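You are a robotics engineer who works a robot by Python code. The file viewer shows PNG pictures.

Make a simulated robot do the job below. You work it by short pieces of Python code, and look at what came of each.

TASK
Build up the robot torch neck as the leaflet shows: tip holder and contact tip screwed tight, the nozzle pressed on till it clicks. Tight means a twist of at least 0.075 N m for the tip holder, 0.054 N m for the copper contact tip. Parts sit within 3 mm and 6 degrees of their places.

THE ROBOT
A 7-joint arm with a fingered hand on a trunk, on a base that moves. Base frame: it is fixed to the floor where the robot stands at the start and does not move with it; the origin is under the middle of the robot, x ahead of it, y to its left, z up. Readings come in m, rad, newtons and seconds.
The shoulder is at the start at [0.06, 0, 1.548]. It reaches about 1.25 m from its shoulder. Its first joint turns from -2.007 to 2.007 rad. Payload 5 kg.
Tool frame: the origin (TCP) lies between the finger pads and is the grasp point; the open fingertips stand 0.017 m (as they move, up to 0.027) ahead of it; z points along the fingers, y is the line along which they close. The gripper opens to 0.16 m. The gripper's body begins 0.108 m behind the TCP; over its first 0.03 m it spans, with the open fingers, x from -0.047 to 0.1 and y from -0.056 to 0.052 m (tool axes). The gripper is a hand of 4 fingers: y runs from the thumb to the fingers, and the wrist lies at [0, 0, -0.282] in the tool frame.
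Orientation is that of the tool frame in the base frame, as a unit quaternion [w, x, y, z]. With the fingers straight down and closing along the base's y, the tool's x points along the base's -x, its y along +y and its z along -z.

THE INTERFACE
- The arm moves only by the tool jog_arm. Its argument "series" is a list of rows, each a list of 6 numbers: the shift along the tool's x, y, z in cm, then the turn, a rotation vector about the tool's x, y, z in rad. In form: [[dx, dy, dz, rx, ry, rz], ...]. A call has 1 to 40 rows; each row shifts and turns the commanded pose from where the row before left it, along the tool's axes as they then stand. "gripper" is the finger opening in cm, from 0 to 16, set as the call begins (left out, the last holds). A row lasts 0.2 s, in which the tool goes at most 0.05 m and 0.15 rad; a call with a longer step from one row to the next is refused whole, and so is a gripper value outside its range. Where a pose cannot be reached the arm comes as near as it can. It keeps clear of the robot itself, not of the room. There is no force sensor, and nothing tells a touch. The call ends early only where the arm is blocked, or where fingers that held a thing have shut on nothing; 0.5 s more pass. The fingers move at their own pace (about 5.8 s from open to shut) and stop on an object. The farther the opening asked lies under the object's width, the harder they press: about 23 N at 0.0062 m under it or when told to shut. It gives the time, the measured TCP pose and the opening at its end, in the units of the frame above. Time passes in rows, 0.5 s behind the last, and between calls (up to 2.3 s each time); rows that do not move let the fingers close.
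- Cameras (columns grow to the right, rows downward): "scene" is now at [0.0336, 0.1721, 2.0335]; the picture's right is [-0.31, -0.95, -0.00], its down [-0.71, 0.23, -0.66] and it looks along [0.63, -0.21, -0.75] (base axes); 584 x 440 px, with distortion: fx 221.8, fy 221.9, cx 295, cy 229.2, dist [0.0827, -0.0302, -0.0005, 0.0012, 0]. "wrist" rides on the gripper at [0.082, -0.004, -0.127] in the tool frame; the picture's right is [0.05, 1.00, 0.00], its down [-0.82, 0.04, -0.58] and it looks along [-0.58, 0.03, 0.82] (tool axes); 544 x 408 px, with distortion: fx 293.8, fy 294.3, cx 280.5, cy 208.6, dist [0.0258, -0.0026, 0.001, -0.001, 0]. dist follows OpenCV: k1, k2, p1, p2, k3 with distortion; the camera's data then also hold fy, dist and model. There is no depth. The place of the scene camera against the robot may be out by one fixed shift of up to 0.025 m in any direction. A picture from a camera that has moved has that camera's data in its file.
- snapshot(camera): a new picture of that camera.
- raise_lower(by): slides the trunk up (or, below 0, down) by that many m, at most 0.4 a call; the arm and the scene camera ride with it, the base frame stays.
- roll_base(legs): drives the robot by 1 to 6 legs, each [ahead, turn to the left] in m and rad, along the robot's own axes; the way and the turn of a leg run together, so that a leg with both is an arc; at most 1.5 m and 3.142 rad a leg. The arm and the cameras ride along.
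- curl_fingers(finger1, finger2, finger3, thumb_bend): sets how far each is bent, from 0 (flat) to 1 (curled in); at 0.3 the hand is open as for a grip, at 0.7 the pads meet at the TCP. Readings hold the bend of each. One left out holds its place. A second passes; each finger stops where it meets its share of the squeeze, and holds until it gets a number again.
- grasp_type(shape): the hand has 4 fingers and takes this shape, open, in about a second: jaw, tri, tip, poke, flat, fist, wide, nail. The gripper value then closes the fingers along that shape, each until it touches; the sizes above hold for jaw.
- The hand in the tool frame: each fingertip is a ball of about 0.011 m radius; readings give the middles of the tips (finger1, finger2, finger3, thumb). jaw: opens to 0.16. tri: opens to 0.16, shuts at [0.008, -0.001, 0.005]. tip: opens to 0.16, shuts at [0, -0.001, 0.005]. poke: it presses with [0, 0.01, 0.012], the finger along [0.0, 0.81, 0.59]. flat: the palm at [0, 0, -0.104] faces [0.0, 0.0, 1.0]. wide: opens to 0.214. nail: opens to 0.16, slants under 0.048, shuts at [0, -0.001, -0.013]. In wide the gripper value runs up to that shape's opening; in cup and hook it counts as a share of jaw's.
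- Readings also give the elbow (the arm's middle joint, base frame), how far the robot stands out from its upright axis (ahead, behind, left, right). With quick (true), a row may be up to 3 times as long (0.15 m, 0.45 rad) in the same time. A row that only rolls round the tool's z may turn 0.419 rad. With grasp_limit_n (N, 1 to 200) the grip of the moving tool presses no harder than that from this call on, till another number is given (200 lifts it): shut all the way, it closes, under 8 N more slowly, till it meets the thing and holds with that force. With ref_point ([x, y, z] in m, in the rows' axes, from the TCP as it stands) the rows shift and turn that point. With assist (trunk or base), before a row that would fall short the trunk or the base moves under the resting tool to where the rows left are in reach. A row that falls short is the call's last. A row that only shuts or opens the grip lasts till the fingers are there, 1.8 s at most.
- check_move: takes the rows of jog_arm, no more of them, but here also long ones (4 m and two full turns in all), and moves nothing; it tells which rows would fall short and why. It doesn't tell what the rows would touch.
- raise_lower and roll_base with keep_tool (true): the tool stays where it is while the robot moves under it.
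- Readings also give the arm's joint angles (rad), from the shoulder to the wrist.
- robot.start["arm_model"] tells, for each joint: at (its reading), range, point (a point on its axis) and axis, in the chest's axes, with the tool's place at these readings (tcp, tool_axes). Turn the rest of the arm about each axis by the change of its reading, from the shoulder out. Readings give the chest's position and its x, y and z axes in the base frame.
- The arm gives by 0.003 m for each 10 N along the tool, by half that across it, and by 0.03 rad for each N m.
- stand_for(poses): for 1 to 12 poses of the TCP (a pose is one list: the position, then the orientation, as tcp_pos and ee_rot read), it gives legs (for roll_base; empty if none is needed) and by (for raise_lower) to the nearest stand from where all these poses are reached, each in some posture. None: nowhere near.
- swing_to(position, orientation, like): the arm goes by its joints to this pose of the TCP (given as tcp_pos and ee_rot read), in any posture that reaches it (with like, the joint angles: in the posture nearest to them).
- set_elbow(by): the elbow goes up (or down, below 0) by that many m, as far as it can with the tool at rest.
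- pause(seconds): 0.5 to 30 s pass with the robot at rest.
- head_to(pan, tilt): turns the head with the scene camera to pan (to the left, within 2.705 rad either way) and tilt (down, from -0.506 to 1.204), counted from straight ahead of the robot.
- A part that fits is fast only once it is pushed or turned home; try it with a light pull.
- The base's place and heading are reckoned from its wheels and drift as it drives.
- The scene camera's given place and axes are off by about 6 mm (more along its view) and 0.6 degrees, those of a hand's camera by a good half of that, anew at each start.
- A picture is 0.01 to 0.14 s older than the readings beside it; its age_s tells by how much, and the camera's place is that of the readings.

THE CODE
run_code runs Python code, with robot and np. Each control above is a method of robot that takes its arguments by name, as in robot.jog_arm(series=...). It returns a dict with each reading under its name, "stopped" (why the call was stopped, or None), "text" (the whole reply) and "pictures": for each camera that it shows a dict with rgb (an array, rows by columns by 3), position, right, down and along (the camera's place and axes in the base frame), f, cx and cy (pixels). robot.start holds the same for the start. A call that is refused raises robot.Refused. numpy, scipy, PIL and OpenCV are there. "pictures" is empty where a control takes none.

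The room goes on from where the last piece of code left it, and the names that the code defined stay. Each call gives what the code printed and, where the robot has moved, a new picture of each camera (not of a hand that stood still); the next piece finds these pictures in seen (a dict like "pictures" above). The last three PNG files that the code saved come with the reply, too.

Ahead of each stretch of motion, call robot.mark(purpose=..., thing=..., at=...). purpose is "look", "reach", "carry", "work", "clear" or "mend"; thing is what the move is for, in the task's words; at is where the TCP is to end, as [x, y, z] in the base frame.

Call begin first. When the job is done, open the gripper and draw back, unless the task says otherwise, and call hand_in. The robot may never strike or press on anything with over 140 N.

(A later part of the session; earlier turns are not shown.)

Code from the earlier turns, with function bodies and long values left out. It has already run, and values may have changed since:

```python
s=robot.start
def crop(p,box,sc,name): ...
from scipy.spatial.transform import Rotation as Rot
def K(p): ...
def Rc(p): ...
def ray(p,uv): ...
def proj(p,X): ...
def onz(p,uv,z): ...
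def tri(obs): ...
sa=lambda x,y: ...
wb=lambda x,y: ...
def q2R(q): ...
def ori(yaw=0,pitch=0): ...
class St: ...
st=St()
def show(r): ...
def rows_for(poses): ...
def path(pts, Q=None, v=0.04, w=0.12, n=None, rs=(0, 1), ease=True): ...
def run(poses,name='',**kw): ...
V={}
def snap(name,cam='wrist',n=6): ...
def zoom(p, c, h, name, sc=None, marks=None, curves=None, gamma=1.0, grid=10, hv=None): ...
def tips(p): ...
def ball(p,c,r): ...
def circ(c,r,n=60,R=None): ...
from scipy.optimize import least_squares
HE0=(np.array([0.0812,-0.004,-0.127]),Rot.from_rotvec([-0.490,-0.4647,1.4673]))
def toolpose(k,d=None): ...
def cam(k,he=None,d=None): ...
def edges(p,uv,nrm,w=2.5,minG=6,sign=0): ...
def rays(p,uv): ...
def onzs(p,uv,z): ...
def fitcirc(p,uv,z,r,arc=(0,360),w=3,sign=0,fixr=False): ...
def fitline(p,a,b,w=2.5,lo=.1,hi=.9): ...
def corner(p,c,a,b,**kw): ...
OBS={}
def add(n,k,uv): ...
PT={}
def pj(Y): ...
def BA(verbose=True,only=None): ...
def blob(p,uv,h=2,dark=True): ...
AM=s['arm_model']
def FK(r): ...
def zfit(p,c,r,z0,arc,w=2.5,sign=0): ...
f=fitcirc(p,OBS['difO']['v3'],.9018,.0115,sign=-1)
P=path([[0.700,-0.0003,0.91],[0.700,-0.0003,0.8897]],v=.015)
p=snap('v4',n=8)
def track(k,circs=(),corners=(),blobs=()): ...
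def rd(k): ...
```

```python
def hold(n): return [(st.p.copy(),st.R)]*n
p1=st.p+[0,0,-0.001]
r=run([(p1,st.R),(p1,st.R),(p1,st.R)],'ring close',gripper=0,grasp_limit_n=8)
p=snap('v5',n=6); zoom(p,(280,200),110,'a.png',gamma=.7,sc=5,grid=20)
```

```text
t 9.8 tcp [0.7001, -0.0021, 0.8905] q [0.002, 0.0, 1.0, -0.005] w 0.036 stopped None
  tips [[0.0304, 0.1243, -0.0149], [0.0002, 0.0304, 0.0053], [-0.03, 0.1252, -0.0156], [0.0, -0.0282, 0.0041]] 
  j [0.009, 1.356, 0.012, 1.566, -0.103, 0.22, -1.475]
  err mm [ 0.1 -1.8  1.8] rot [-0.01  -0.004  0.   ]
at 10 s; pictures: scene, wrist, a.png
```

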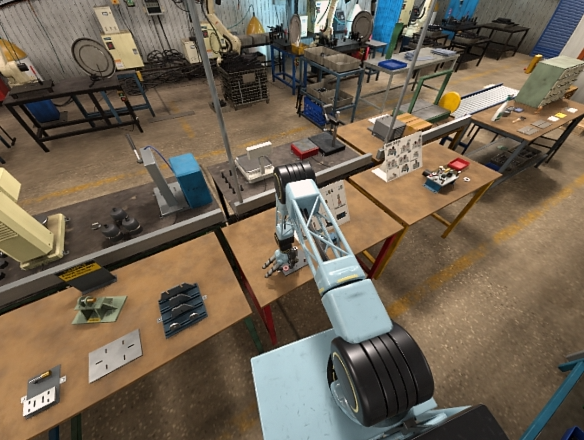

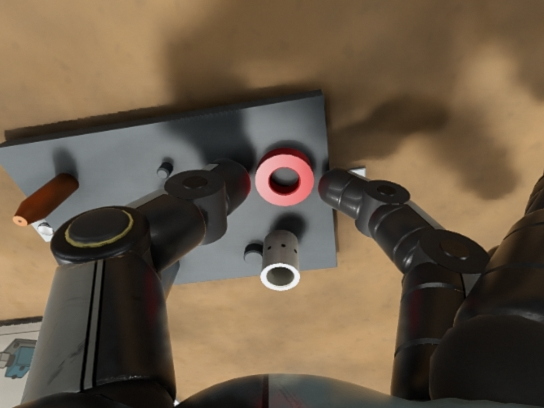

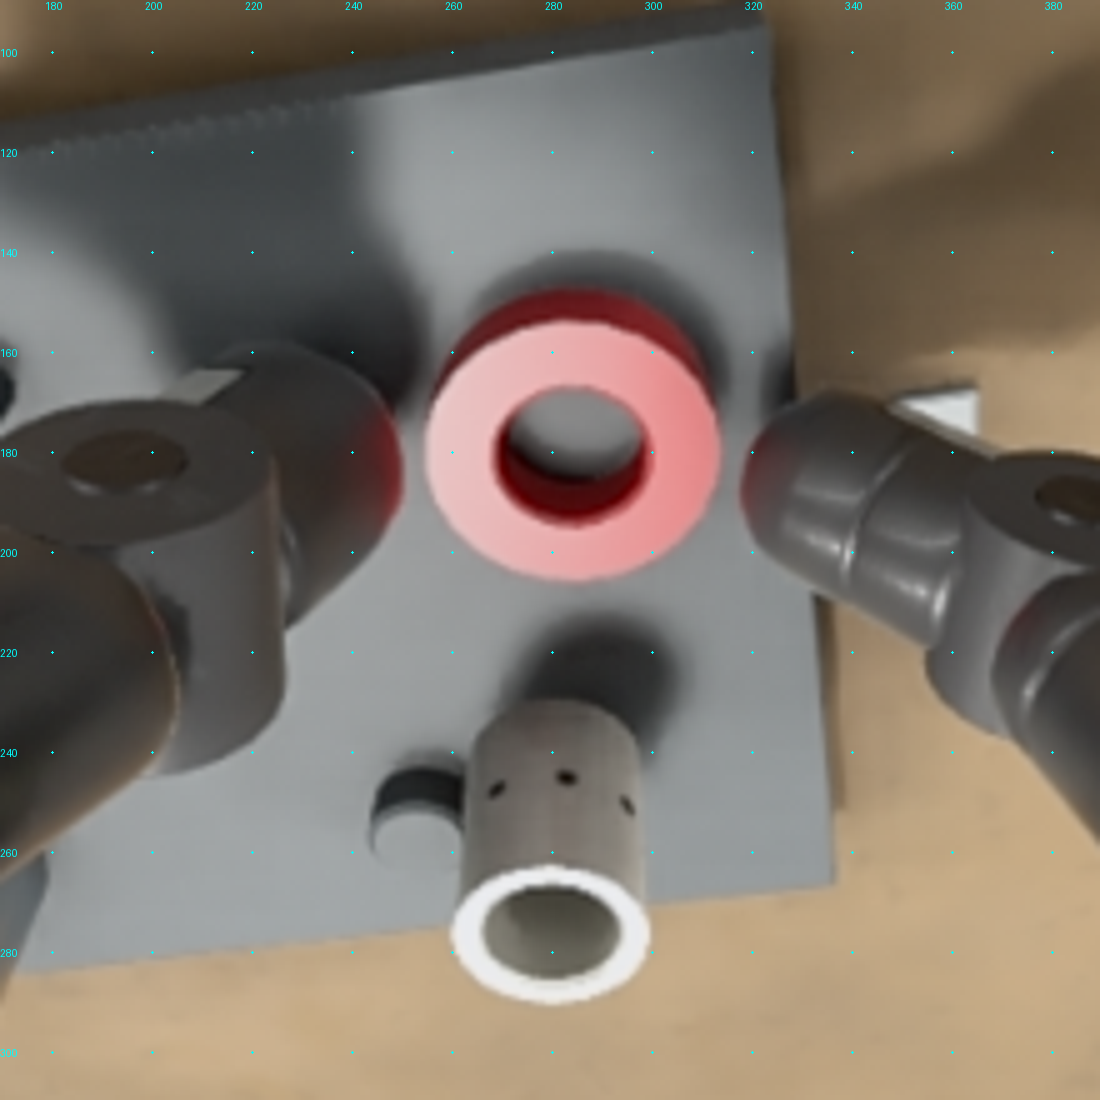

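```python
p1=np.array([0.6993,-0.0003,0.8909])
r=run([(p1,st.R),(p1,st.R)],'ring close2',gripper=0)
p=snap('v6',n=6); zoom(p,(280,200),110,'a.png',gamma=.7,sc=5,grid=20)
```

```text
t 10.8 tcp [0.7005, -0.0012, 0.8918] q [0.001, 0.0, 1.0, -0.003] w 0.0271 stopped None
  tips [[0.0295, 0.123, -0.0135], [0.0002, 0.0304, 0.0053], [-0.0299, 0.1234, -0.0135], [-0.0002, -0.0174, 0.0041]] 
  j [0.012, 1.354, 0.017, 1.569, -0.105, 0.22, -1.478]
  err mm [ 1.2 -0.9  0.9] rot [-0.006 -0.002  0.   ]
at 11 s; pictures: scene, wrist, a.png
```

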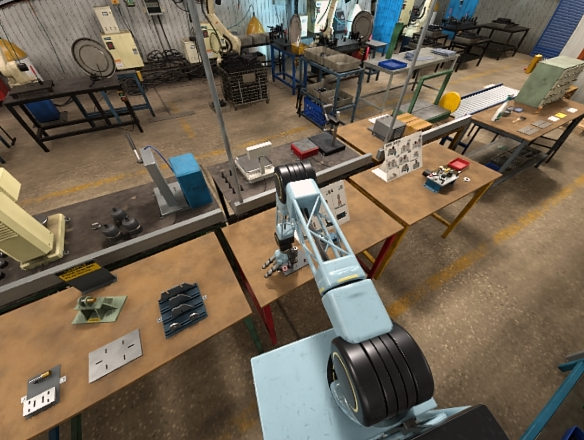

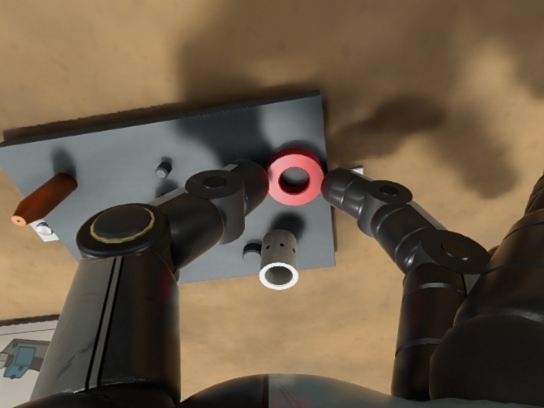

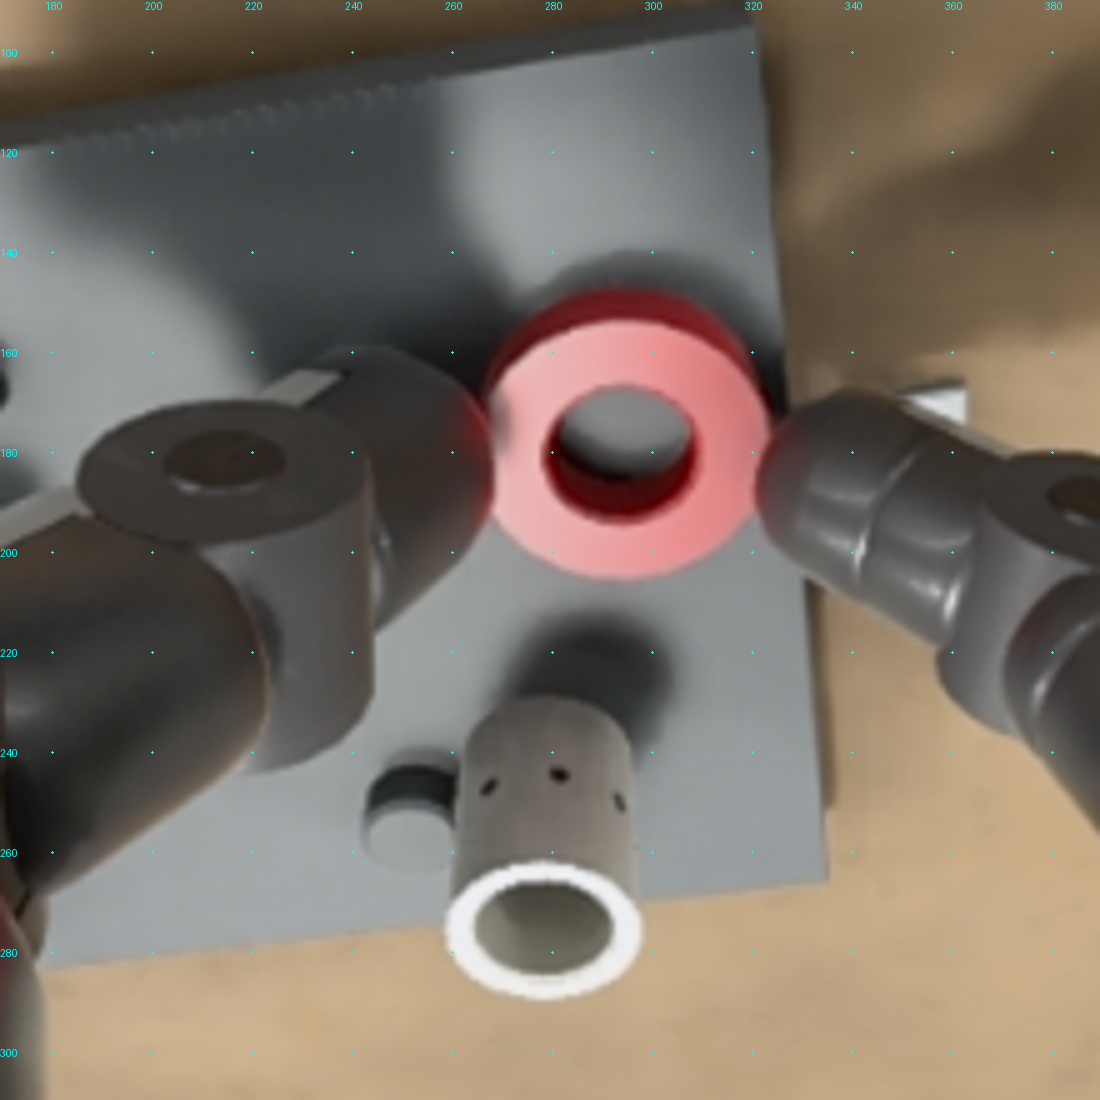

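```python
robot.mark(purpose='carry',thing='red insulating ring',at=[0.80,-0.276,0.98])
P=path([st.p+[0,0,0.022]],v=.008)
r=run(P,'ring lift')
p=snap('v7',n=8); zoom(p,(290,180),55,'a.png',gamma=.7)
```

```text
t 11.9 tcp [0.6991, -0.0011, 0.9111] q [0.001, -0.001, 1.0, -0.001] w 0.0095 stopped stopped in row 4: the held thing left the tool; the commanded pose is now the measured one
  tips [[0.0306, 0.1234, -0.0134], [0.0, 0.021, 0.0066], [-0.0304, 0.1227, -0.0138], [-0.0003, -0.0118, 0.004]] 
  j [0.019, 1.312, 0.024, 1.604, -0.11, 0.225, -1.478]
  err mm [-0.2 -0.8 -1.8] rot [-0.002 -0.002  0.002]
time: 11.9
tcp_pos: [0.6991, -0.0011, 0.9111]
ee_rot: [0.001, -0.001, 1.0, -0.001]
width: 0.0095
shape: tip
bend: [0.03, 0.65, 0.03, 0.7]
fingertips: [[0.0306, 0.1234, -0.0134], [0.0, 0.021, 0.0066], [-0.0304, 0.1227, -0.0138], [-0.0003, -0.0118, 0.004]]
joint angles: [0.019, 1.312, 0.024, 1.604, -0.11, 0.225, -1.478]
elbow: [0.5525, -0.0093, 1.6356]
joints allow a turn about the tool's z of: [5.585, -2.443]
trunk travel left (down, up): [-0.903, 0.087]
robot x, y, heading: [-0.0021, -0.0018, -0.005]
stands out: [0.752, 0.31, 0.35, 0.35]
chest position: [0.0006, 0.0009, 1.5481]
chest axes: [[1.0, 0.0, -0.0001], [0.0, 1.0, -0.0001], [0.0001, 0.0001, 1.0]]
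head pan, tilt: [-0.318, 0.85]
stopped in row 4: the held thing left the tool; the commanded pose is now the measured one
at 12 s; pictures: scene, wrist, a.png
```

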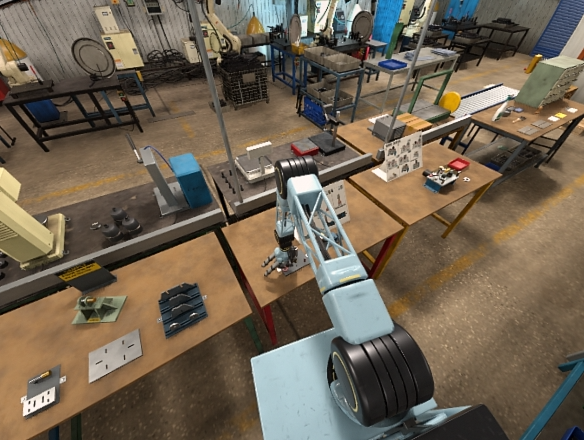

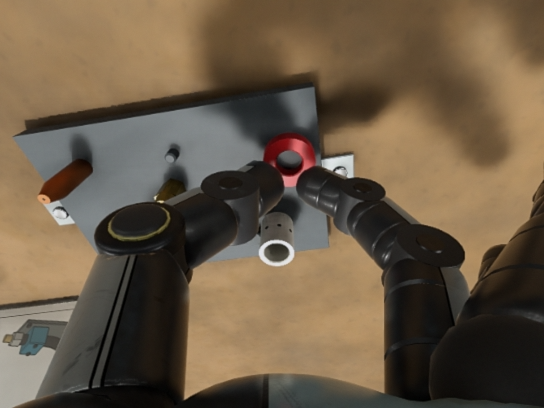

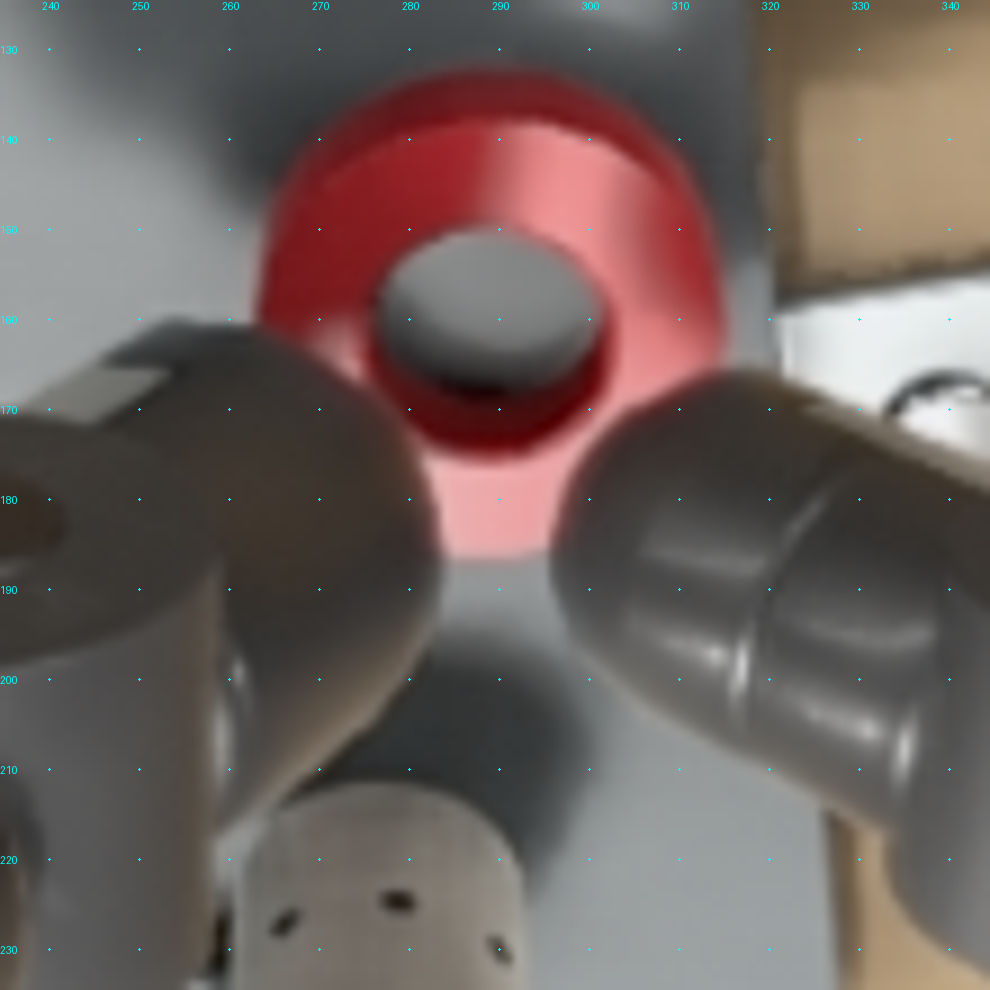

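```python
st.p=np.array(st.r['tcp_pos']); st.R=q2R(st.r['ee_rot'])
track('v7',[('difO',.0116,-1),('difI',.0081,1)],[('plFL','plFR',.2,'plBL',.3),('plBL','plFL',.15,'plBR',.4),('plFR','plFL',.3,'plBR',.3)],['tiptop','dh1','dh2','dh3'])
BA(only=['plFL','difO'])
p=cam('v7'); f=fitcirc(p,(289,163),PT['ringO'][2],.0087,sign=1,w=2,arc=(-90,90));print(f); f=fitcirc(p,(289,163),PT['ringO'][2],.016,w=2,arc=(90,270),fixr=True);print(f)
robot.mark(purpose='mend',thing='red insulating ring',at=[0.699,0.0045,0.878])
P=path([[0.699,0.0045,0.925]],ori(-0.62,0))
run(P,'turn',gripper=5)
r=robot.grasp_type(shape='nail'); show(r); st.r=r
p=snap('v8',n=8)
```

```text
difO {'c': array([ 0.7513, -0.0001,  0.9015]), 'r': np.float64(0.01154), 'uv': array([276.184 , 252.9926]), 'rms': 0.095, 'n': 60}
difI {'c': array([ 0.7514, -0.0001,  0.9008]), 'r': np.float64(0.00818), 'uv': array([276.1616, 252.351 ]), 'rms': 0.12, 'n': 60}
plFL [313.8224  86.2282] [-1.5274 -0.7186]
plBL [329.4237 247.1562] [-0.5215 -0.8606]
plFR [ 11.3547 136.377 ] [-0.3439 -0.7605]
tiptop [ 43.4735 198.7612] [-0.5696 -1.4187]
dh1 [266.2517 227.3009] [-0.887  -0.6503]
dh2 [278.8603 224.7147] [-1.0731 -0.9419]
dh3 [289.9198 230.0279] [-0.9729 -0.8134]
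HE [-0.77  0.5  -1.68  0.91 -1.21 -2.91] sd [0.9  0.65 1.26 2.31 2.64 1.94] rms px 0.111
difO [0.7521 0.0004 0.9014] [1.06 0.63 1.42] maxres 0.07
plFL [0.6559 0.0158 0.8715] [0.9  0.65 1.34] maxres 0.15
v3 [-0.4 -1.  -0.6 -0.4  1.2 -0.3]
v4 [-0.1 -0.3  0.1 -0.5 -0.  -0.1]
v7 [ 0.2  0.5  0.4 -1.   0.2 -0.4]
{'c': array([0.6985, 0.0054, 0.8804]), 'r': np.float64(0.00816), 'uv': array([289.3856, 163.9541]), 'rms': 0.346, 'n': 60}
{'c': array([0.6982, 0.005 , 0.8804]), 'r': 0.016, 'uv': array([288.7186, 163.3969]), 'rms': 0.172, 'n': 50}
t 14.1 tcp [0.6998, 0.006, 0.9263] q [0.001, 0.306, 0.952, 0.0] w 0.0493 stopped None
  tips [[0.0297, 0.1239, -0.0153], [0.0002, 0.0345, 0.006], [-0.0303, 0.1244, -0.0144], [-0.0006, -0.0366, 0.0039]] 
  j [-0.042, 1.286, -0.042, 1.627, 0.169, 0.232, -1.082]
  err mm [0.8 1.5 1.3] rot [-0.0006 -0.0019 -0.002 ]
t 15.0 tcp [0.6998, 0.006, 0.9262] q [0.0, 0.306, 0.952, 0.0] w 0.1599 stopped None
  tips [[0.0297, 0.1239, -0.0153], [-0.0005, 0.0895, 0.007], [-0.0303, 0.1244, -0.0144], [-0.0002, -0.0877, 0.0065]] 
  j [-0.042, 1.286, -0.042, 1.625, 0.169, 0.232, -1.084]
at 15 s; pictures: scene, wrist
```

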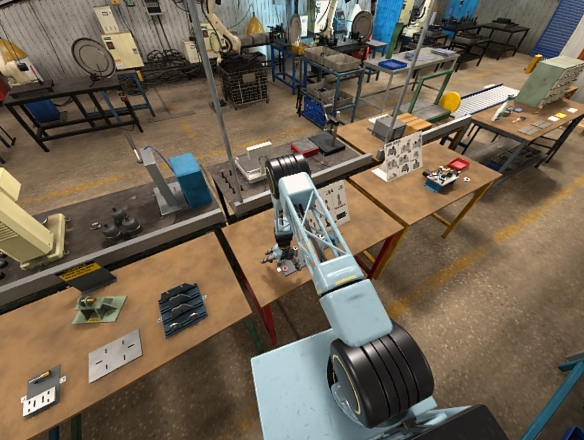

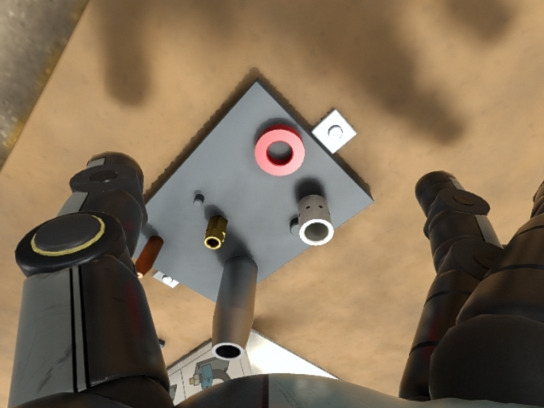

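```python
p=cam('v8')
PT['holO']=tri([(cam('v2'),OBS['holO']['v2']),(p,(212.3,242.5))])[0];PT['holI']=PT['holO'].copy();print(PT['holO'])
PT['nozI']=tri([(cam('v1'),(532.8,139.8)),(p,(227.5,351))])[0];print(PT['nozI'])
PT['tabBL']=PT['tabFL']+PT['tabBR']-PT['tabFR']
track('v8',[('difO',.0116,-1),('difI',.0081,1),('holO',.0058,-1),('holI',.0043,1),('nozI',.008,1)],[('plFL','plFR',.4,'plBL',.3),('plBL','plFL',.25,'plBR',.2),('tabFL','tabFR',.08,'tabBL',.9),('tabBL','tabBR',.08,'tabFL',.9)],['dh2'])
track('v1',[('nozI',.008,1)])
BA()
for k in V: rd(k)
zoom(cam('v8'),(240,250),130,'a.png',gamma=.7,sc=5,grid=20,marks=[OBS[n]['v8'] for n in OBS if 'v8' in OBS[n]])
f=fitcirc(cam('v8'),(280,152),PT['ringO'][2],.016,w=2);print(f)
```

```text
[ 0.7265 -0.0696  0.8937]
[ 0.7759 -0.0839  0.9471]
difO {'c': array([0.7532, 0.0015, 0.9014]), 'r': np.float64(0.01161), 'uv': array([316.0803, 232.2067]), 'rms': 0.126, 'n': 60}
difI {'c': array([0.7532, 0.0015, 0.9007]), 'r': np.float64(0.0082), 'uv': array([315.9774, 231.5788]), 'rms': 0.099, 'n': 60}
holO {'c': array([ 0.7271, -0.0694,  0.8937]), 'r': np.float64(0.00605), 'uv': array([212.2874, 242.4987]), 'rms': 0.098, 'n': 60}
holI {'c': array([ 0.727 , -0.0694,  0.8937]), 'r': np.float64(0.00436), 'uv': array([212.2229, 242.3889]), 'rms': 0.183, 'n': 60}
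nozI {'c': array([ 0.7766, -0.0842,  0.9471]), 'r': np.float64(0.0082), 'uv': array([227.6481, 351.3073]), 'rms': 0.103, 'n': 60}
plFL [255.7972  80.6969] [3.0856 0.3786]
plBL [373.5701 200.9585] [1.6907 0.1852]
tabFL [335.0594 108.7   ] [2.8633 0.4555]
tabBL [356.4091 133.1788] [2.5484 0.7076]
dh2 [307.5399 207.1745] [2.4095 0.4142]
nozI {'c': array([ 0.776 , -0.084 ,  0.9471]), 'r': np.float64(0.00806), 'uv': array([532.5606, 140.1239]), 'rms': 0.173, 'n': 48}
HE [-1.89  0.23 -0.47  2.05 -1.46 -3.18] sd [0.7  0.61 1.14 2.02 2.39 1.92] rms px 0.108
ringO [ 0.7011 -0.0006  0.8788] [0.73 0.57 1.37] maxres 0.08
ringI [ 0.7007 -0.0007  0.8794] [0.73 0.57 1.37] maxres 0.04
difO [0.7537 0.0002 0.8999] [0.73 0.56 1.21] maxres 0.08
difI [0.7538 0.0001 0.8992] [0.73 0.56 1.21] maxres 0.09
holO [ 0.7266 -0.0697  0.8942] [0.77 0.68 1.4 ] maxres 0.01
holI [ 0.7266 -0.0699  0.8939] [0.77 0.68 1.4 ] maxres 0.04
tiptop [ 0.7141 -0.125   0.9073] [0.76 0.64 1.15] maxres 0.17
plFR [ 0.6965 -0.1597  0.87  ] [0.81 0.69 1.16] maxres 0.06
plFL [0.6572 0.0156 0.87  ] [0.66 0.59 1.17] maxres 0.18
plBL [0.7737 0.0417 0.87  ] [0.71 0.59 1.18] maxres 0.53
tabFR [ 0.7486 -0.1706  0.8606] [0.86 0.71 1.2 ] maxres 0.29
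tabBR [ 0.771  -0.1655  0.8607] [0.87 0.71 1.21] maxres 0.24
tabFL [0.6997 0.0474 0.8606] [0.65 0.61 1.21] maxres 0.18
tabBL [0.7223 0.0525 0.8606] [0.67 0.61 1.22] maxres 0.09
boltBL [ 0.8306 -0.2552  0.8694] [1.36 1.23 1.61] maxres 0.09
jigBL [ 0.8376 -0.2419  0.8646] [1.37 1.12 1.68] maxres 0.44
stud [ 0.8018 -0.2695  0.9902] [1.99 0.84 1.99] maxres 0.12
collar [ 0.8018 -0.2695  0.9596] [1.99 0.84 2.19] maxres 0.14
boltFL [ 0.7732 -0.2679  0.8675] [2.16 1.13 3.13] maxres 0.2
boltFR [ 0.8026 -0.4014  0.8684] [2.37 1.01 2.95] maxres 0.04
scrF [ 0.8064 -0.3638  0.9081] [2.21 0.84 2.55] maxres 0.03
scrB [ 0.8401 -0.3561  0.9097] [2.72 0.87 2.79] maxres 0.01
dh1 [ 0.7455 -0.0073  0.8838] [0.81 0.56 1.32] maxres 0.36
dh2 [0.7422 0.0011 0.8848] [0.73 0.56 1.24] maxres 0.11
dh3 [0.7462 0.0088 0.8849] [0.81 0.57 1.32] maxres 0.23
nozI [ 0.7769 -0.0852  0.9462] [0.79 0.66 1.2 ] maxres 0.09
v0 [ 0.   0.   0.   0.8 -0.1 -0.2]
v1 [-0.1 -0.1 -0.2 -2.1  0.3  0.5]
v2 [ 0.5  1.   0.2  2.2 -1.7 -0. ]
v3 [-0.3 -0.8 -0.6 -0.   1.3 -0.7]
v4 [ 0.  -0.2  0.  -0.2  0.1 -0.5]
v7 [ 0.3  0.6  0.4 -0.7  0.2 -0.7]
v8 [-0.5 -0.3  0.1 -0.7  0.   1.4]
v0 FK [-0.4  0.   0.2] [-0.8 -0.2 -2.7] meas [0. 0. 0.] [-2. -2.  0.] BA [0. 0. 0.] [-1.2 -2.1 -0.2] [0.0006, 0.0006, 1.5482]
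v1 FK [-0.2  0.3 -0.8] [-2.6  6.1 -6.4] meas [0.8 0.3 0.1] [-1.3  4.6 -4.3] BA [ 0.7  0.2 -0.1] [-3.4  4.9 -3.7] [0.0008, 0.0007, 1.5482]
v2 FK [0.5 0.1 0.1] [-2.2 -0.8  0.3] meas [ 0.4 -0.6 -0.2] [-2. -2.  2.] BA [ 0.9  0.4 -0. ] [ 0.2 -3.7  2. ] [0.0004, 0.0005, 1.5481]
v3 FK [0.1 1.3 0.5] [-2.2 -0.8  2.3] meas [-0.2  1.1 -0.6] [-2.  0.  2.] BA [-0.5  0.3 -1.2] [-2.   1.3  1.3] [0.0007, 0.001, 1.5481]
v4 FK [-0.9 -0.4  0.9] [-6.2  1.2 -0.8] meas [-0.2 -0.5  0.8] [-4.  0.  0.] BA [-0.2 -0.7  0.8] [-4.2  0.1 -0.5] [0.0001, 0.001, 1.5483]
v5 FK [-0.4 -2.3  1.8] [-10.8  -0.8  -1.9] meas [ 0.1 -1.8  1.8] [-10.  -4.   0.] BA [ 0.1 -1.8  1.8] [-10.  -4.   0.] [0.0002, 0.0008, 1.5481]
v6 FK [-0.5 -0.4  0.5] [-6.4  0.2  1.2] meas [ 1.2 -0.9  0.9] [-6. -2.  0.] BA [ 1.2 -0.9  0.9] [-6. -2.  0.] [0.0007, 0.001, 1.548]
v7 FK [0.1 0.1 0.4] [-1.5 -2.   1.4] meas [-0.2 -0.8 -1.8] [-2. -2.  2.] BA [ 0.1 -0.2 -1.4] [-2.7 -1.7  1.3] [0.0006, 0.0009, 1.5481]
v8 FK [0.3 0.8 2.1] [-1.7 -2.1 -1.2] meas [0.8 1.5 1.2] [-0. -0. -2.] BA [0.3 1.2 1.3] [-0.7  0.  -0.6] [0.0007, 0.0009, 1.5481]
{'c': array([0.6997, 0.0048, 0.8788]), 'r': np.float64(0.01603), 'uv': array([279.2608, 153.3333]), 'rms': 0.088, 'n': 60}
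at 15 s; pictures: a.png
```

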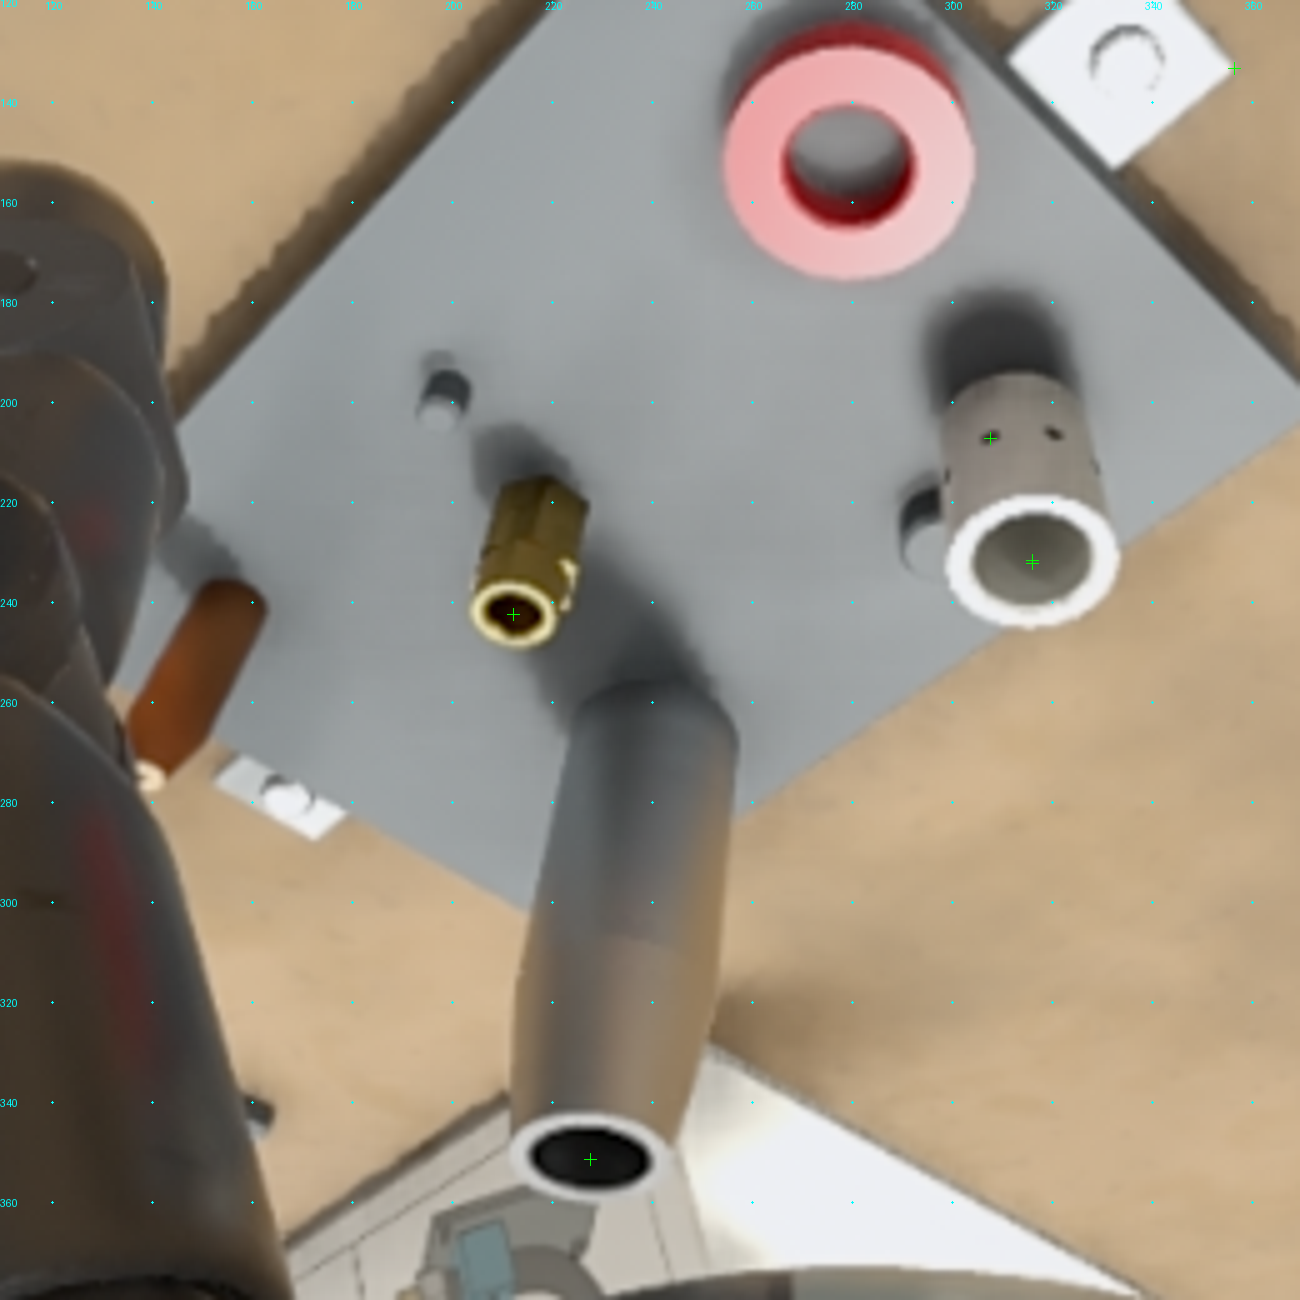

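```python
st.p=st.p+np.array([0.3,0.8,1.5])*1e-3   # the commanded pose was re-based on a noisy reading
P=path([[0.6997,0.0048,0.905]],n=17)
r=run(P,'nail narrow',gripper=4.2)
p=snap('v9',n=8); zoom(p,(280,200),150,'a.png',gamma=.6,sc=4,grid=20,hv=110)
```

```text
t 21.2 tcp [0.6983, 0.0061, 0.9042] q [0.0, 0.306, 0.952, 0.0] w 0.0407 stopped None
  tips [[0.0295, 0.1255, -0.0152], [0.0, 0.0324, -0.0109], [-0.0302, 0.1248, -0.0151], [0.0002, -0.0346, -0.0141]] 
  j [-0.04, 1.328, -0.038, 1.593, 0.166, 0.223, -1.08]
  err mm [-1.4  1.3 -0.8] rot [-0.    -0.    -0.002]
at 21 s; pictures: scene, wrist, a.png
```

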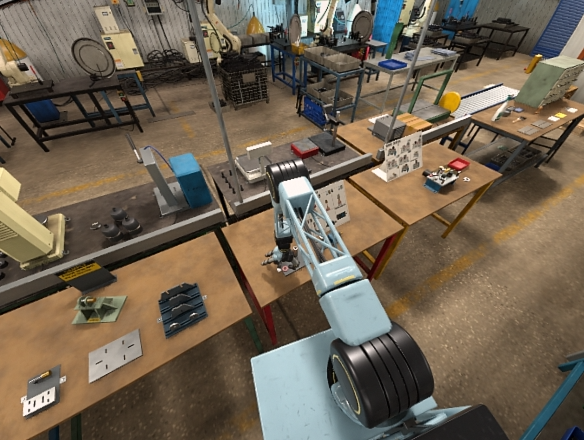

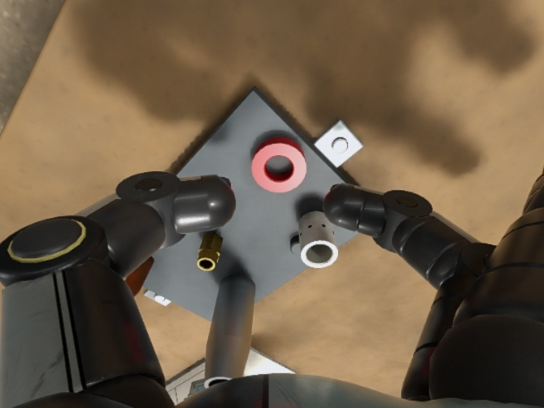

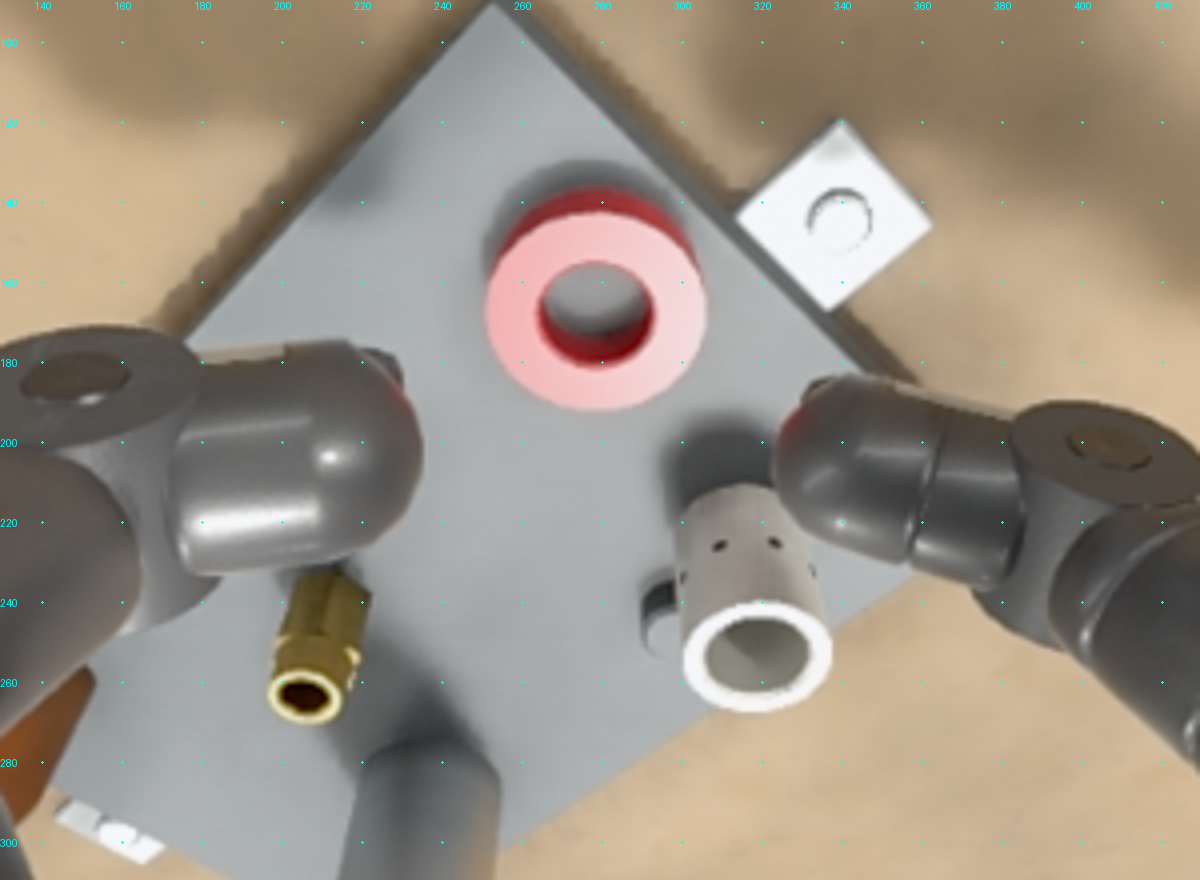

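```python
STD=dict(circs=[('difO',.0116,-1),('difI',.0081,1),('holO',.0058,-1),('holI',.0043,1)],corners=[('plFL','plFR',.3,'plBL',.3),('tabFL','tabFR',.08,'tabBL',.9),('tabBL','tabBR',.08,'tabFL',.9)],blobs=['dh2'])
track('v9',**STD); BA(only=['plFL','difO','holO']); rd('v9')
f=fitcirc(cam('v9'),(278,167),PT['plFL'][2]+.0085,.016,w=2);print(f)
t9=toolpose('v9')[0]; print(t9)
st.p=0.7*t9+0.3*st.p
P=path([np.r_[f['c'][:2],0.89],np.r_[f['c'][:2],0.8735]],v=.012)
r=run(P,'nail down')
p=snap('v10',n=8); rd('v10'); zoom(p,(280,200),150,'a.png',gamma=.6,sc=4,grid=20,hv=110)
```

```text
difO {'c': array([0.7518, 0.0005, 0.8999]), 'r': np.float64(0.01151), 'uv': array([318.9139, 254.2783]), 'rms': 0.097, 'n': 60}
difI {'c': array([0.7518, 0.0005, 0.8992]), 'r': np.float64(0.00813), 'uv': array([318.7484, 253.4833]), 'rms': 0.094, 'n': 59}
holO {'c': array([ 0.7247, -0.0687,  0.8942]), 'r': np.float64(0.00594), 'uv': array([205.6836, 263.9854]), 'rms': 0.104, 'n': 60}
holI {'c': array([ 0.7247, -0.0689,  0.8939]), 'r': np.float64(0.00431), 'uv': array([205.5227, 263.8089]), 'rms': 0.128, 'n': 60}
plFL [252.542   89.7917] [-0.561  -2.7036]
tabFL [340.3502 120.3244] [-0.1353 -1.5443]
tabBL [362.9918 145.858 ] [-0.8249 -1.9524]
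dh2 [309.4209 226.1502] [-0.8247 -2.0269]
HE [-1.7   0.69 -0.74  2.08 -1.36 -3.35] sd [0.64 0.58 1.09 2.01 2.34 1.91] rms px 0.113
difO [0.7535 0.0007 0.8999] [0.62 0.51 1.14] maxres 0.08
holO [ 0.7264 -0.0692  0.894 ] [0.66 0.62 1.24] maxres 0.03
plFL [0.6569 0.0161 0.87  ] [0.58 0.54 1.1 ] maxres 0.2
v7 [ 0.2  0.7  0.3 -0.5  0.4 -1. ]
v8 [-0.8 -0.3 -0.1 -0.4  0.3  0.9]
v9 [ 0.7 -0.1  0.7 -0.9 -0.4  2.3]
v9 FK [-1.4  1.6 -0.1] [-0.4 -0.8 -2. ] meas [-1.4  1.3 -0.8] [-0. -0. -2.] BA [-0.7  1.2 -0.1] [-0.9 -0.4  0.3] [0.0007, 0.0009, 1.5481]
{'c': array([0.6995, 0.0052, 0.8785]), 'r': np.float64(0.01606), 'uv': array([278.5152, 168.8135]), 'rms': 0.065, 'n': 60}
[0.699  0.006  0.9049]
t 22.3 tcp [0.6993, 0.0054, 0.8734] q [-0.001, 0.306, 0.952, -0.001] w 0.0407 stopped None
  tips [[0.0295, 0.1255, -0.0152], [0.0, 0.0324, -0.0109], [-0.0302, 0.1248, -0.0151], [0.0002, -0.0346, -0.0141]] 
  j [-0.037, 1.389, -0.037, 1.538, 0.159, 0.218, -1.075]
  err mm [-0.1952  0.2074 -0.1   ] rot [-0.0013  0.0025 -0.002 ]
v10 FK [-0.4 -0.6  0.2] [-2.3  0.5 -1. ] meas [-0.2  0.2 -0.1] [-1.3  2.5 -2. ] BA [-0.2  0.2 -0.1] [-1.3  2.5 -2. ] [0.0009, 0.001, 1.5481]
at 22 s; pictures: scene, wrist, a.png
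```

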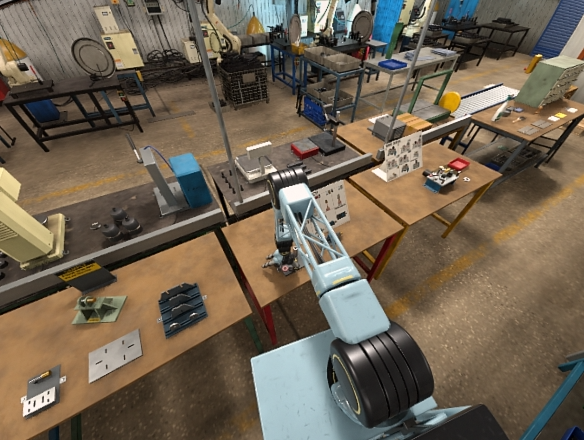

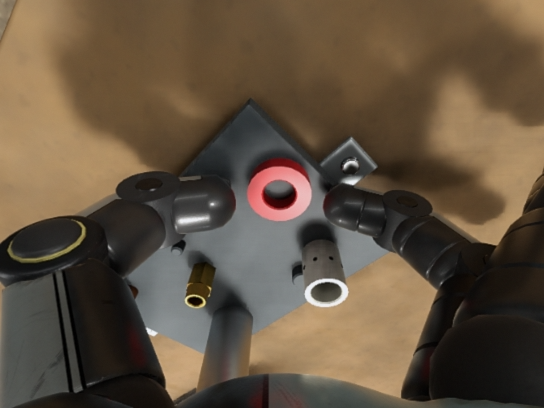

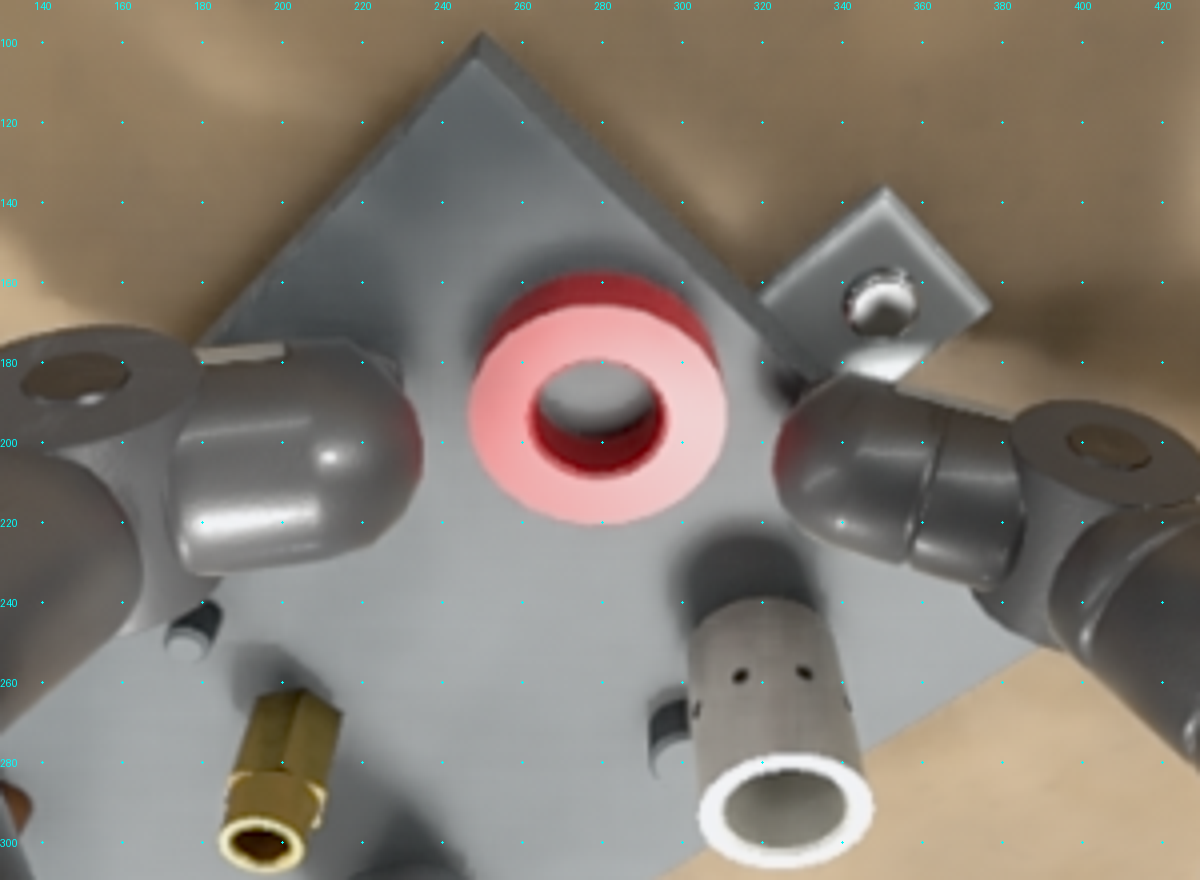

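```python
track('v10',circs=STD['circs'],blobs=['dh2','dh3']); BA(only=['plFL','difO','holO']); rd('v10')
f=fitcirc(cam('v10'),(279,194),PT['plFL'][2]+.0085,.016,w=2);print(f)
p1=st.p+[0,0,-0.001]
r=run([(p1,st.R),(p1,st.R)],'nail close',gripper=0,grasp_limit_n=5)
p=snap('v11',n=8); rd('v11'); zoom(p,(280,195),70,'a.png',gamma=.6,sc=8,hv=55)
```

```text
difO {'c': array([0.7516, 0.0016, 0.8999]), 'r': np.float64(0.01144), 'uv': array([325.9387, 292.9286]), 'rms': 0.08, 'n': 60}
difI {'c': array([0.7516, 0.0016, 0.8992]), 'r': np.float64(0.00809), 'uv': array([325.7793, 291.9172]), 'rms': 0.092, 'n': 60}
holO {'c': array([ 0.7247, -0.0675,  0.894 ]), 'r': np.float64(0.00591), 'uv': array([194.7898, 301.0685]), 'rms': 0.098, 'n': 60}
holI {'c': array([ 0.7248, -0.0678,  0.8938]), 'r': np.float64(0.00436), 'uv': array([194.6425, 300.9196]), 'rms': 0.266, 'n': 60}
dh2 [314.4115 258.7951] [-0.255  -2.3126]
dh3 [330.8046 257.9253] [ 0.4156 -2.3649]
HE [-1.73  0.97 -0.88  2.01 -0.56 -3.1 ] sd [0.61 0.56 1.08 2.02 2.31 1.92] rms px 0.113
difO [0.7535 0.001  0.8995] [0.57 0.48 1.11] maxres 0.11
holO [ 0.7265 -0.0691  0.8935] [0.6  0.57 1.17] maxres 0.06
plFL [0.6568 0.0165 0.8697] [0.54 0.5  1.09] maxres 0.2
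v7 [ 0.1  0.8  0.2 -0.4  0.5 -1. ]
v8 [-1.1 -0.1 -0.2 -0.2  0.4  0.8]
v9 [ 0.4  0.   0.5 -0.6 -0.3  2.3]
v10 FK [-0.4 -0.6  0.2] [-2.3  0.5 -1. ] meas [-0.2  0.2 -0.1] [-1.3  2.5 -2. ] BA [ 0.3 -0.1  0.7] [-1.8  2.2 -1.8] [0.0009, 0.001, 1.5481]
{'c': array([0.6995, 0.0057, 0.8782]), 'r': np.float64(0.01606), 'uv': array([278.9564, 194.9292]), 'rms': 0.06, 'n': 60}
t 24.0 tcp [0.6994, 0.0055, 0.8732] q [0.0, 0.306, 0.952, -0.001] w 0.0257 stopped None
  tips [[0.0302, 0.1067, -0.0019], [-0.0001, 0.0219, -0.0121], [-0.0304, 0.1063, -0.0019], [-0.0004, -0.027, -0.0134]] 
  j [-0.037, 1.391, -0.037, 1.536, 0.159, 0.218, -1.075]
  err mm [-0.0952  0.3074  0.7   ] rot [-0.0019  0.0006 -0.002 ]
v11 FK [-0.3 -0.6  0.2] [-2.3  0.5 -0.9] meas [-0.1  0.3  0.7] [-1.9  0.6 -2. ] BA [-0.1  0.3  0.7] [-1.9  0.6 -2. ] [0.0006, 0.0009, 1.5481]
at 24 s; pictures: scene, wrist, a.png
```

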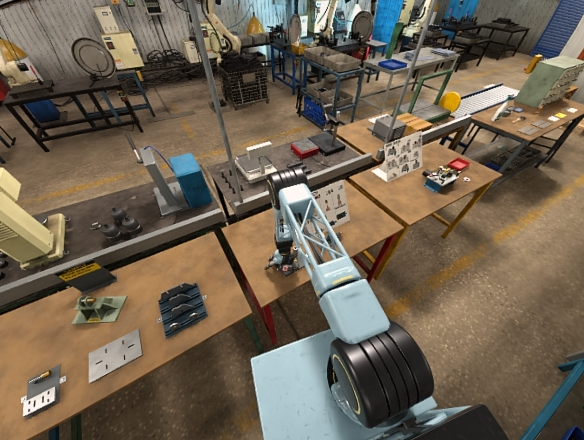

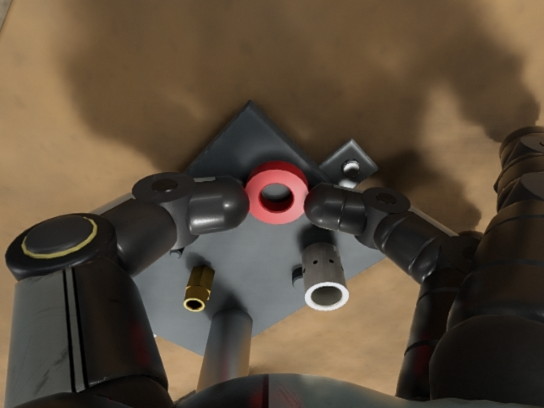

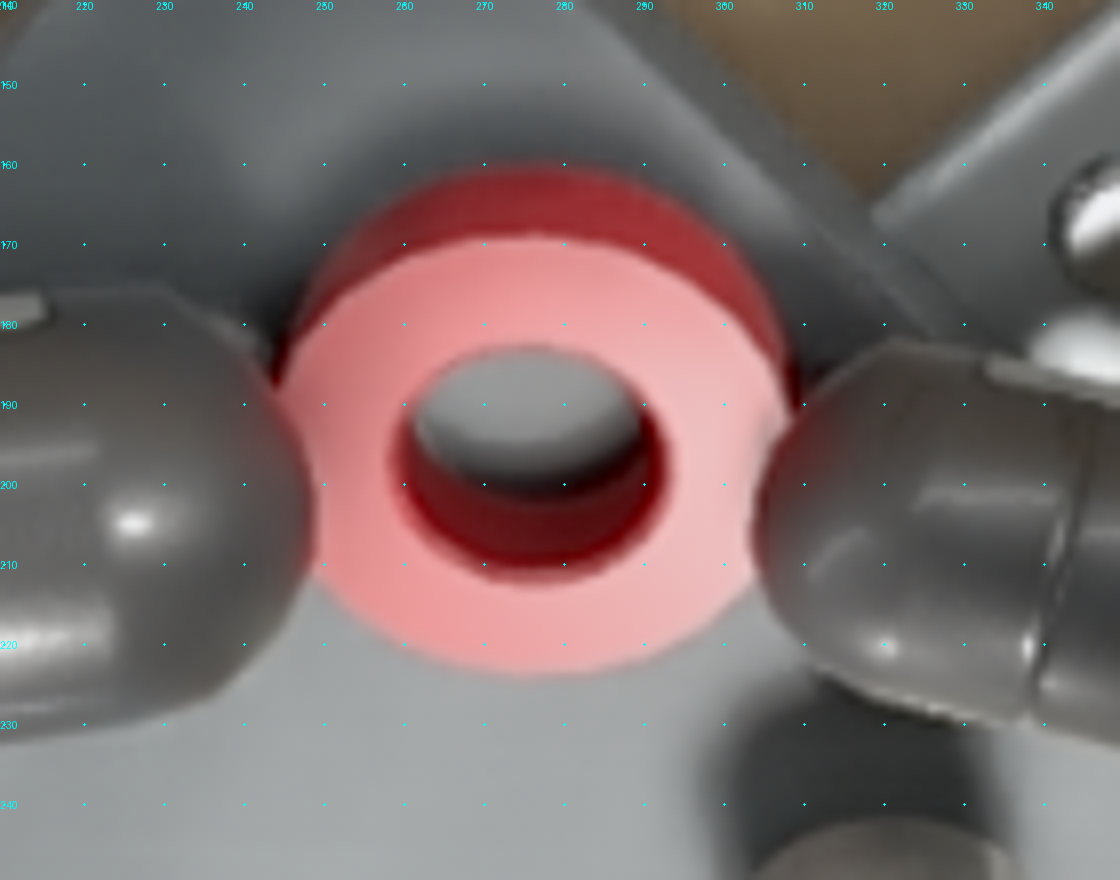

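```python
track('v11',circs=STD['circs'],blobs=['dh2','dh3'])
p0=st.p.copy()
r=run([(p0+[0,0,-0.0002],st.R),(p0+[0,0,-0.0018],st.R),(p0+[0,0,-0.0033],st.R)],'nail lower',gripper=3.8)
p=snap('v12',n=8); track('v12',circs=STD['circs']); BA(only=['plFL']); rd('v11');rd('v12'); zoom(p,(280,195),70,'a.png',gamma=.6,sc=8,hv=55)
```

```text
difO {'c': array([0.7547, 0.0006, 0.8995]), 'r': np.float64(0.01174), 'uv': array([326.2345, 296.5053]), 'rms': 0.091, 'n': 60}
difI {'c': array([0.7548, 0.0006, 0.8988]), 'r': np.float64(0.0083), 'uv': array([326.0374, 295.5608]), 'rms': 0.107, 'n': 60}
holO {'c': array([ 0.7272, -0.0703,  0.8935]), 'r': np.float64(0.00604), 'uv': array([193.7078, 304.5113]), 'rms': 0.079, 'n': 60}
holI {'c': array([ 0.7273, -0.0705,  0.8933]), 'r': np.float64(0.00446), 'uv': array([193.5949, 304.4427]), 'rms': 0.229, 'n': 60}
dh2 [314.5    262.0035] [0.1251 1.3621]
dh3 [331.163  260.8121] [0.7216 1.1534]
t 26.1 tcp [0.6984, 0.0062, 0.8702] q [0.0, 0.306, 0.952, 0.0] w 0.0387 stopped None
  tips [[0.0305, 0.1254, -0.0144], [-0.0001, 0.0284, -0.0122], [-0.0296, 0.1249, -0.0152], [0.0, -0.0324, -0.0145]] 
  j [-0.037, 1.395, -0.035, 1.534, 0.159, 0.215, -1.075]
  err mm [-1.0952  1.0074  1.    ] rot [-0.    -0.    -0.002]
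difO {'c': array([0.753 , 0.0014, 0.8995]), 'r': np.float64(0.01164), 'uv': array([326.5404, 300.3475]), 'rms': 0.088, 'n': 60}
difI {'c': array([0.753 , 0.0014, 0.8988]), 'r': np.float64(0.00821), 'uv': array([326.2748, 299.289 ]), 'rms': 0.119, 'n': 60}
holO {'c': array([ 0.7257, -0.0688,  0.8935]), 'r': np.float64(0.00597), 'uv': array([192.7895, 308.1822]), 'rms': 0.096, 'n': 60}
holI {'c': array([ 0.7257, -0.069 ,  0.8933]), 'r': np.float64(0.00445), 'uv': array([192.6234, 308.059 ]), 'rms': 0.169, 'n': 60}
HE [-1.88  1.11 -0.76  1.95 -0.32 -3.18] sd [0.59 0.54 1.08 2.   2.26 1.91] rms px 0.112
plFL [0.6569 0.0167 0.8697] [0.51 0.46 1.08] maxres 0.19
v7 [ 0.1  0.8  0.3 -0.4  0.4 -1.1]
v8 [-1.2 -0.1 -0.1 -0.3  0.4  0.6]
v9 [ 0.3  0.1  0.6 -0.7 -0.3  2. ]
v11 FK [-0.3 -0.6  0.2] [-2.3  0.5 -0.9] meas [-0.1  0.3  0.7] [-1.9  0.6 -2. ] BA [-0.2  0.3 -0.2] [-1.4  1.2 -1.7] [0.0006, 0.0009, 1.5481]
v12 FK [-0.8  0.8  1.2] [-0.8 -0.4 -0.5] meas [-1.1  1.   1. ] [-0. -0. -2.] BA [-0.6  0.7  1.1] [-0.1  0.2 -1.3] [0.0005, 0.0009, 1.5482]
at 26 s; pictures: scene, wrist, a.png
```

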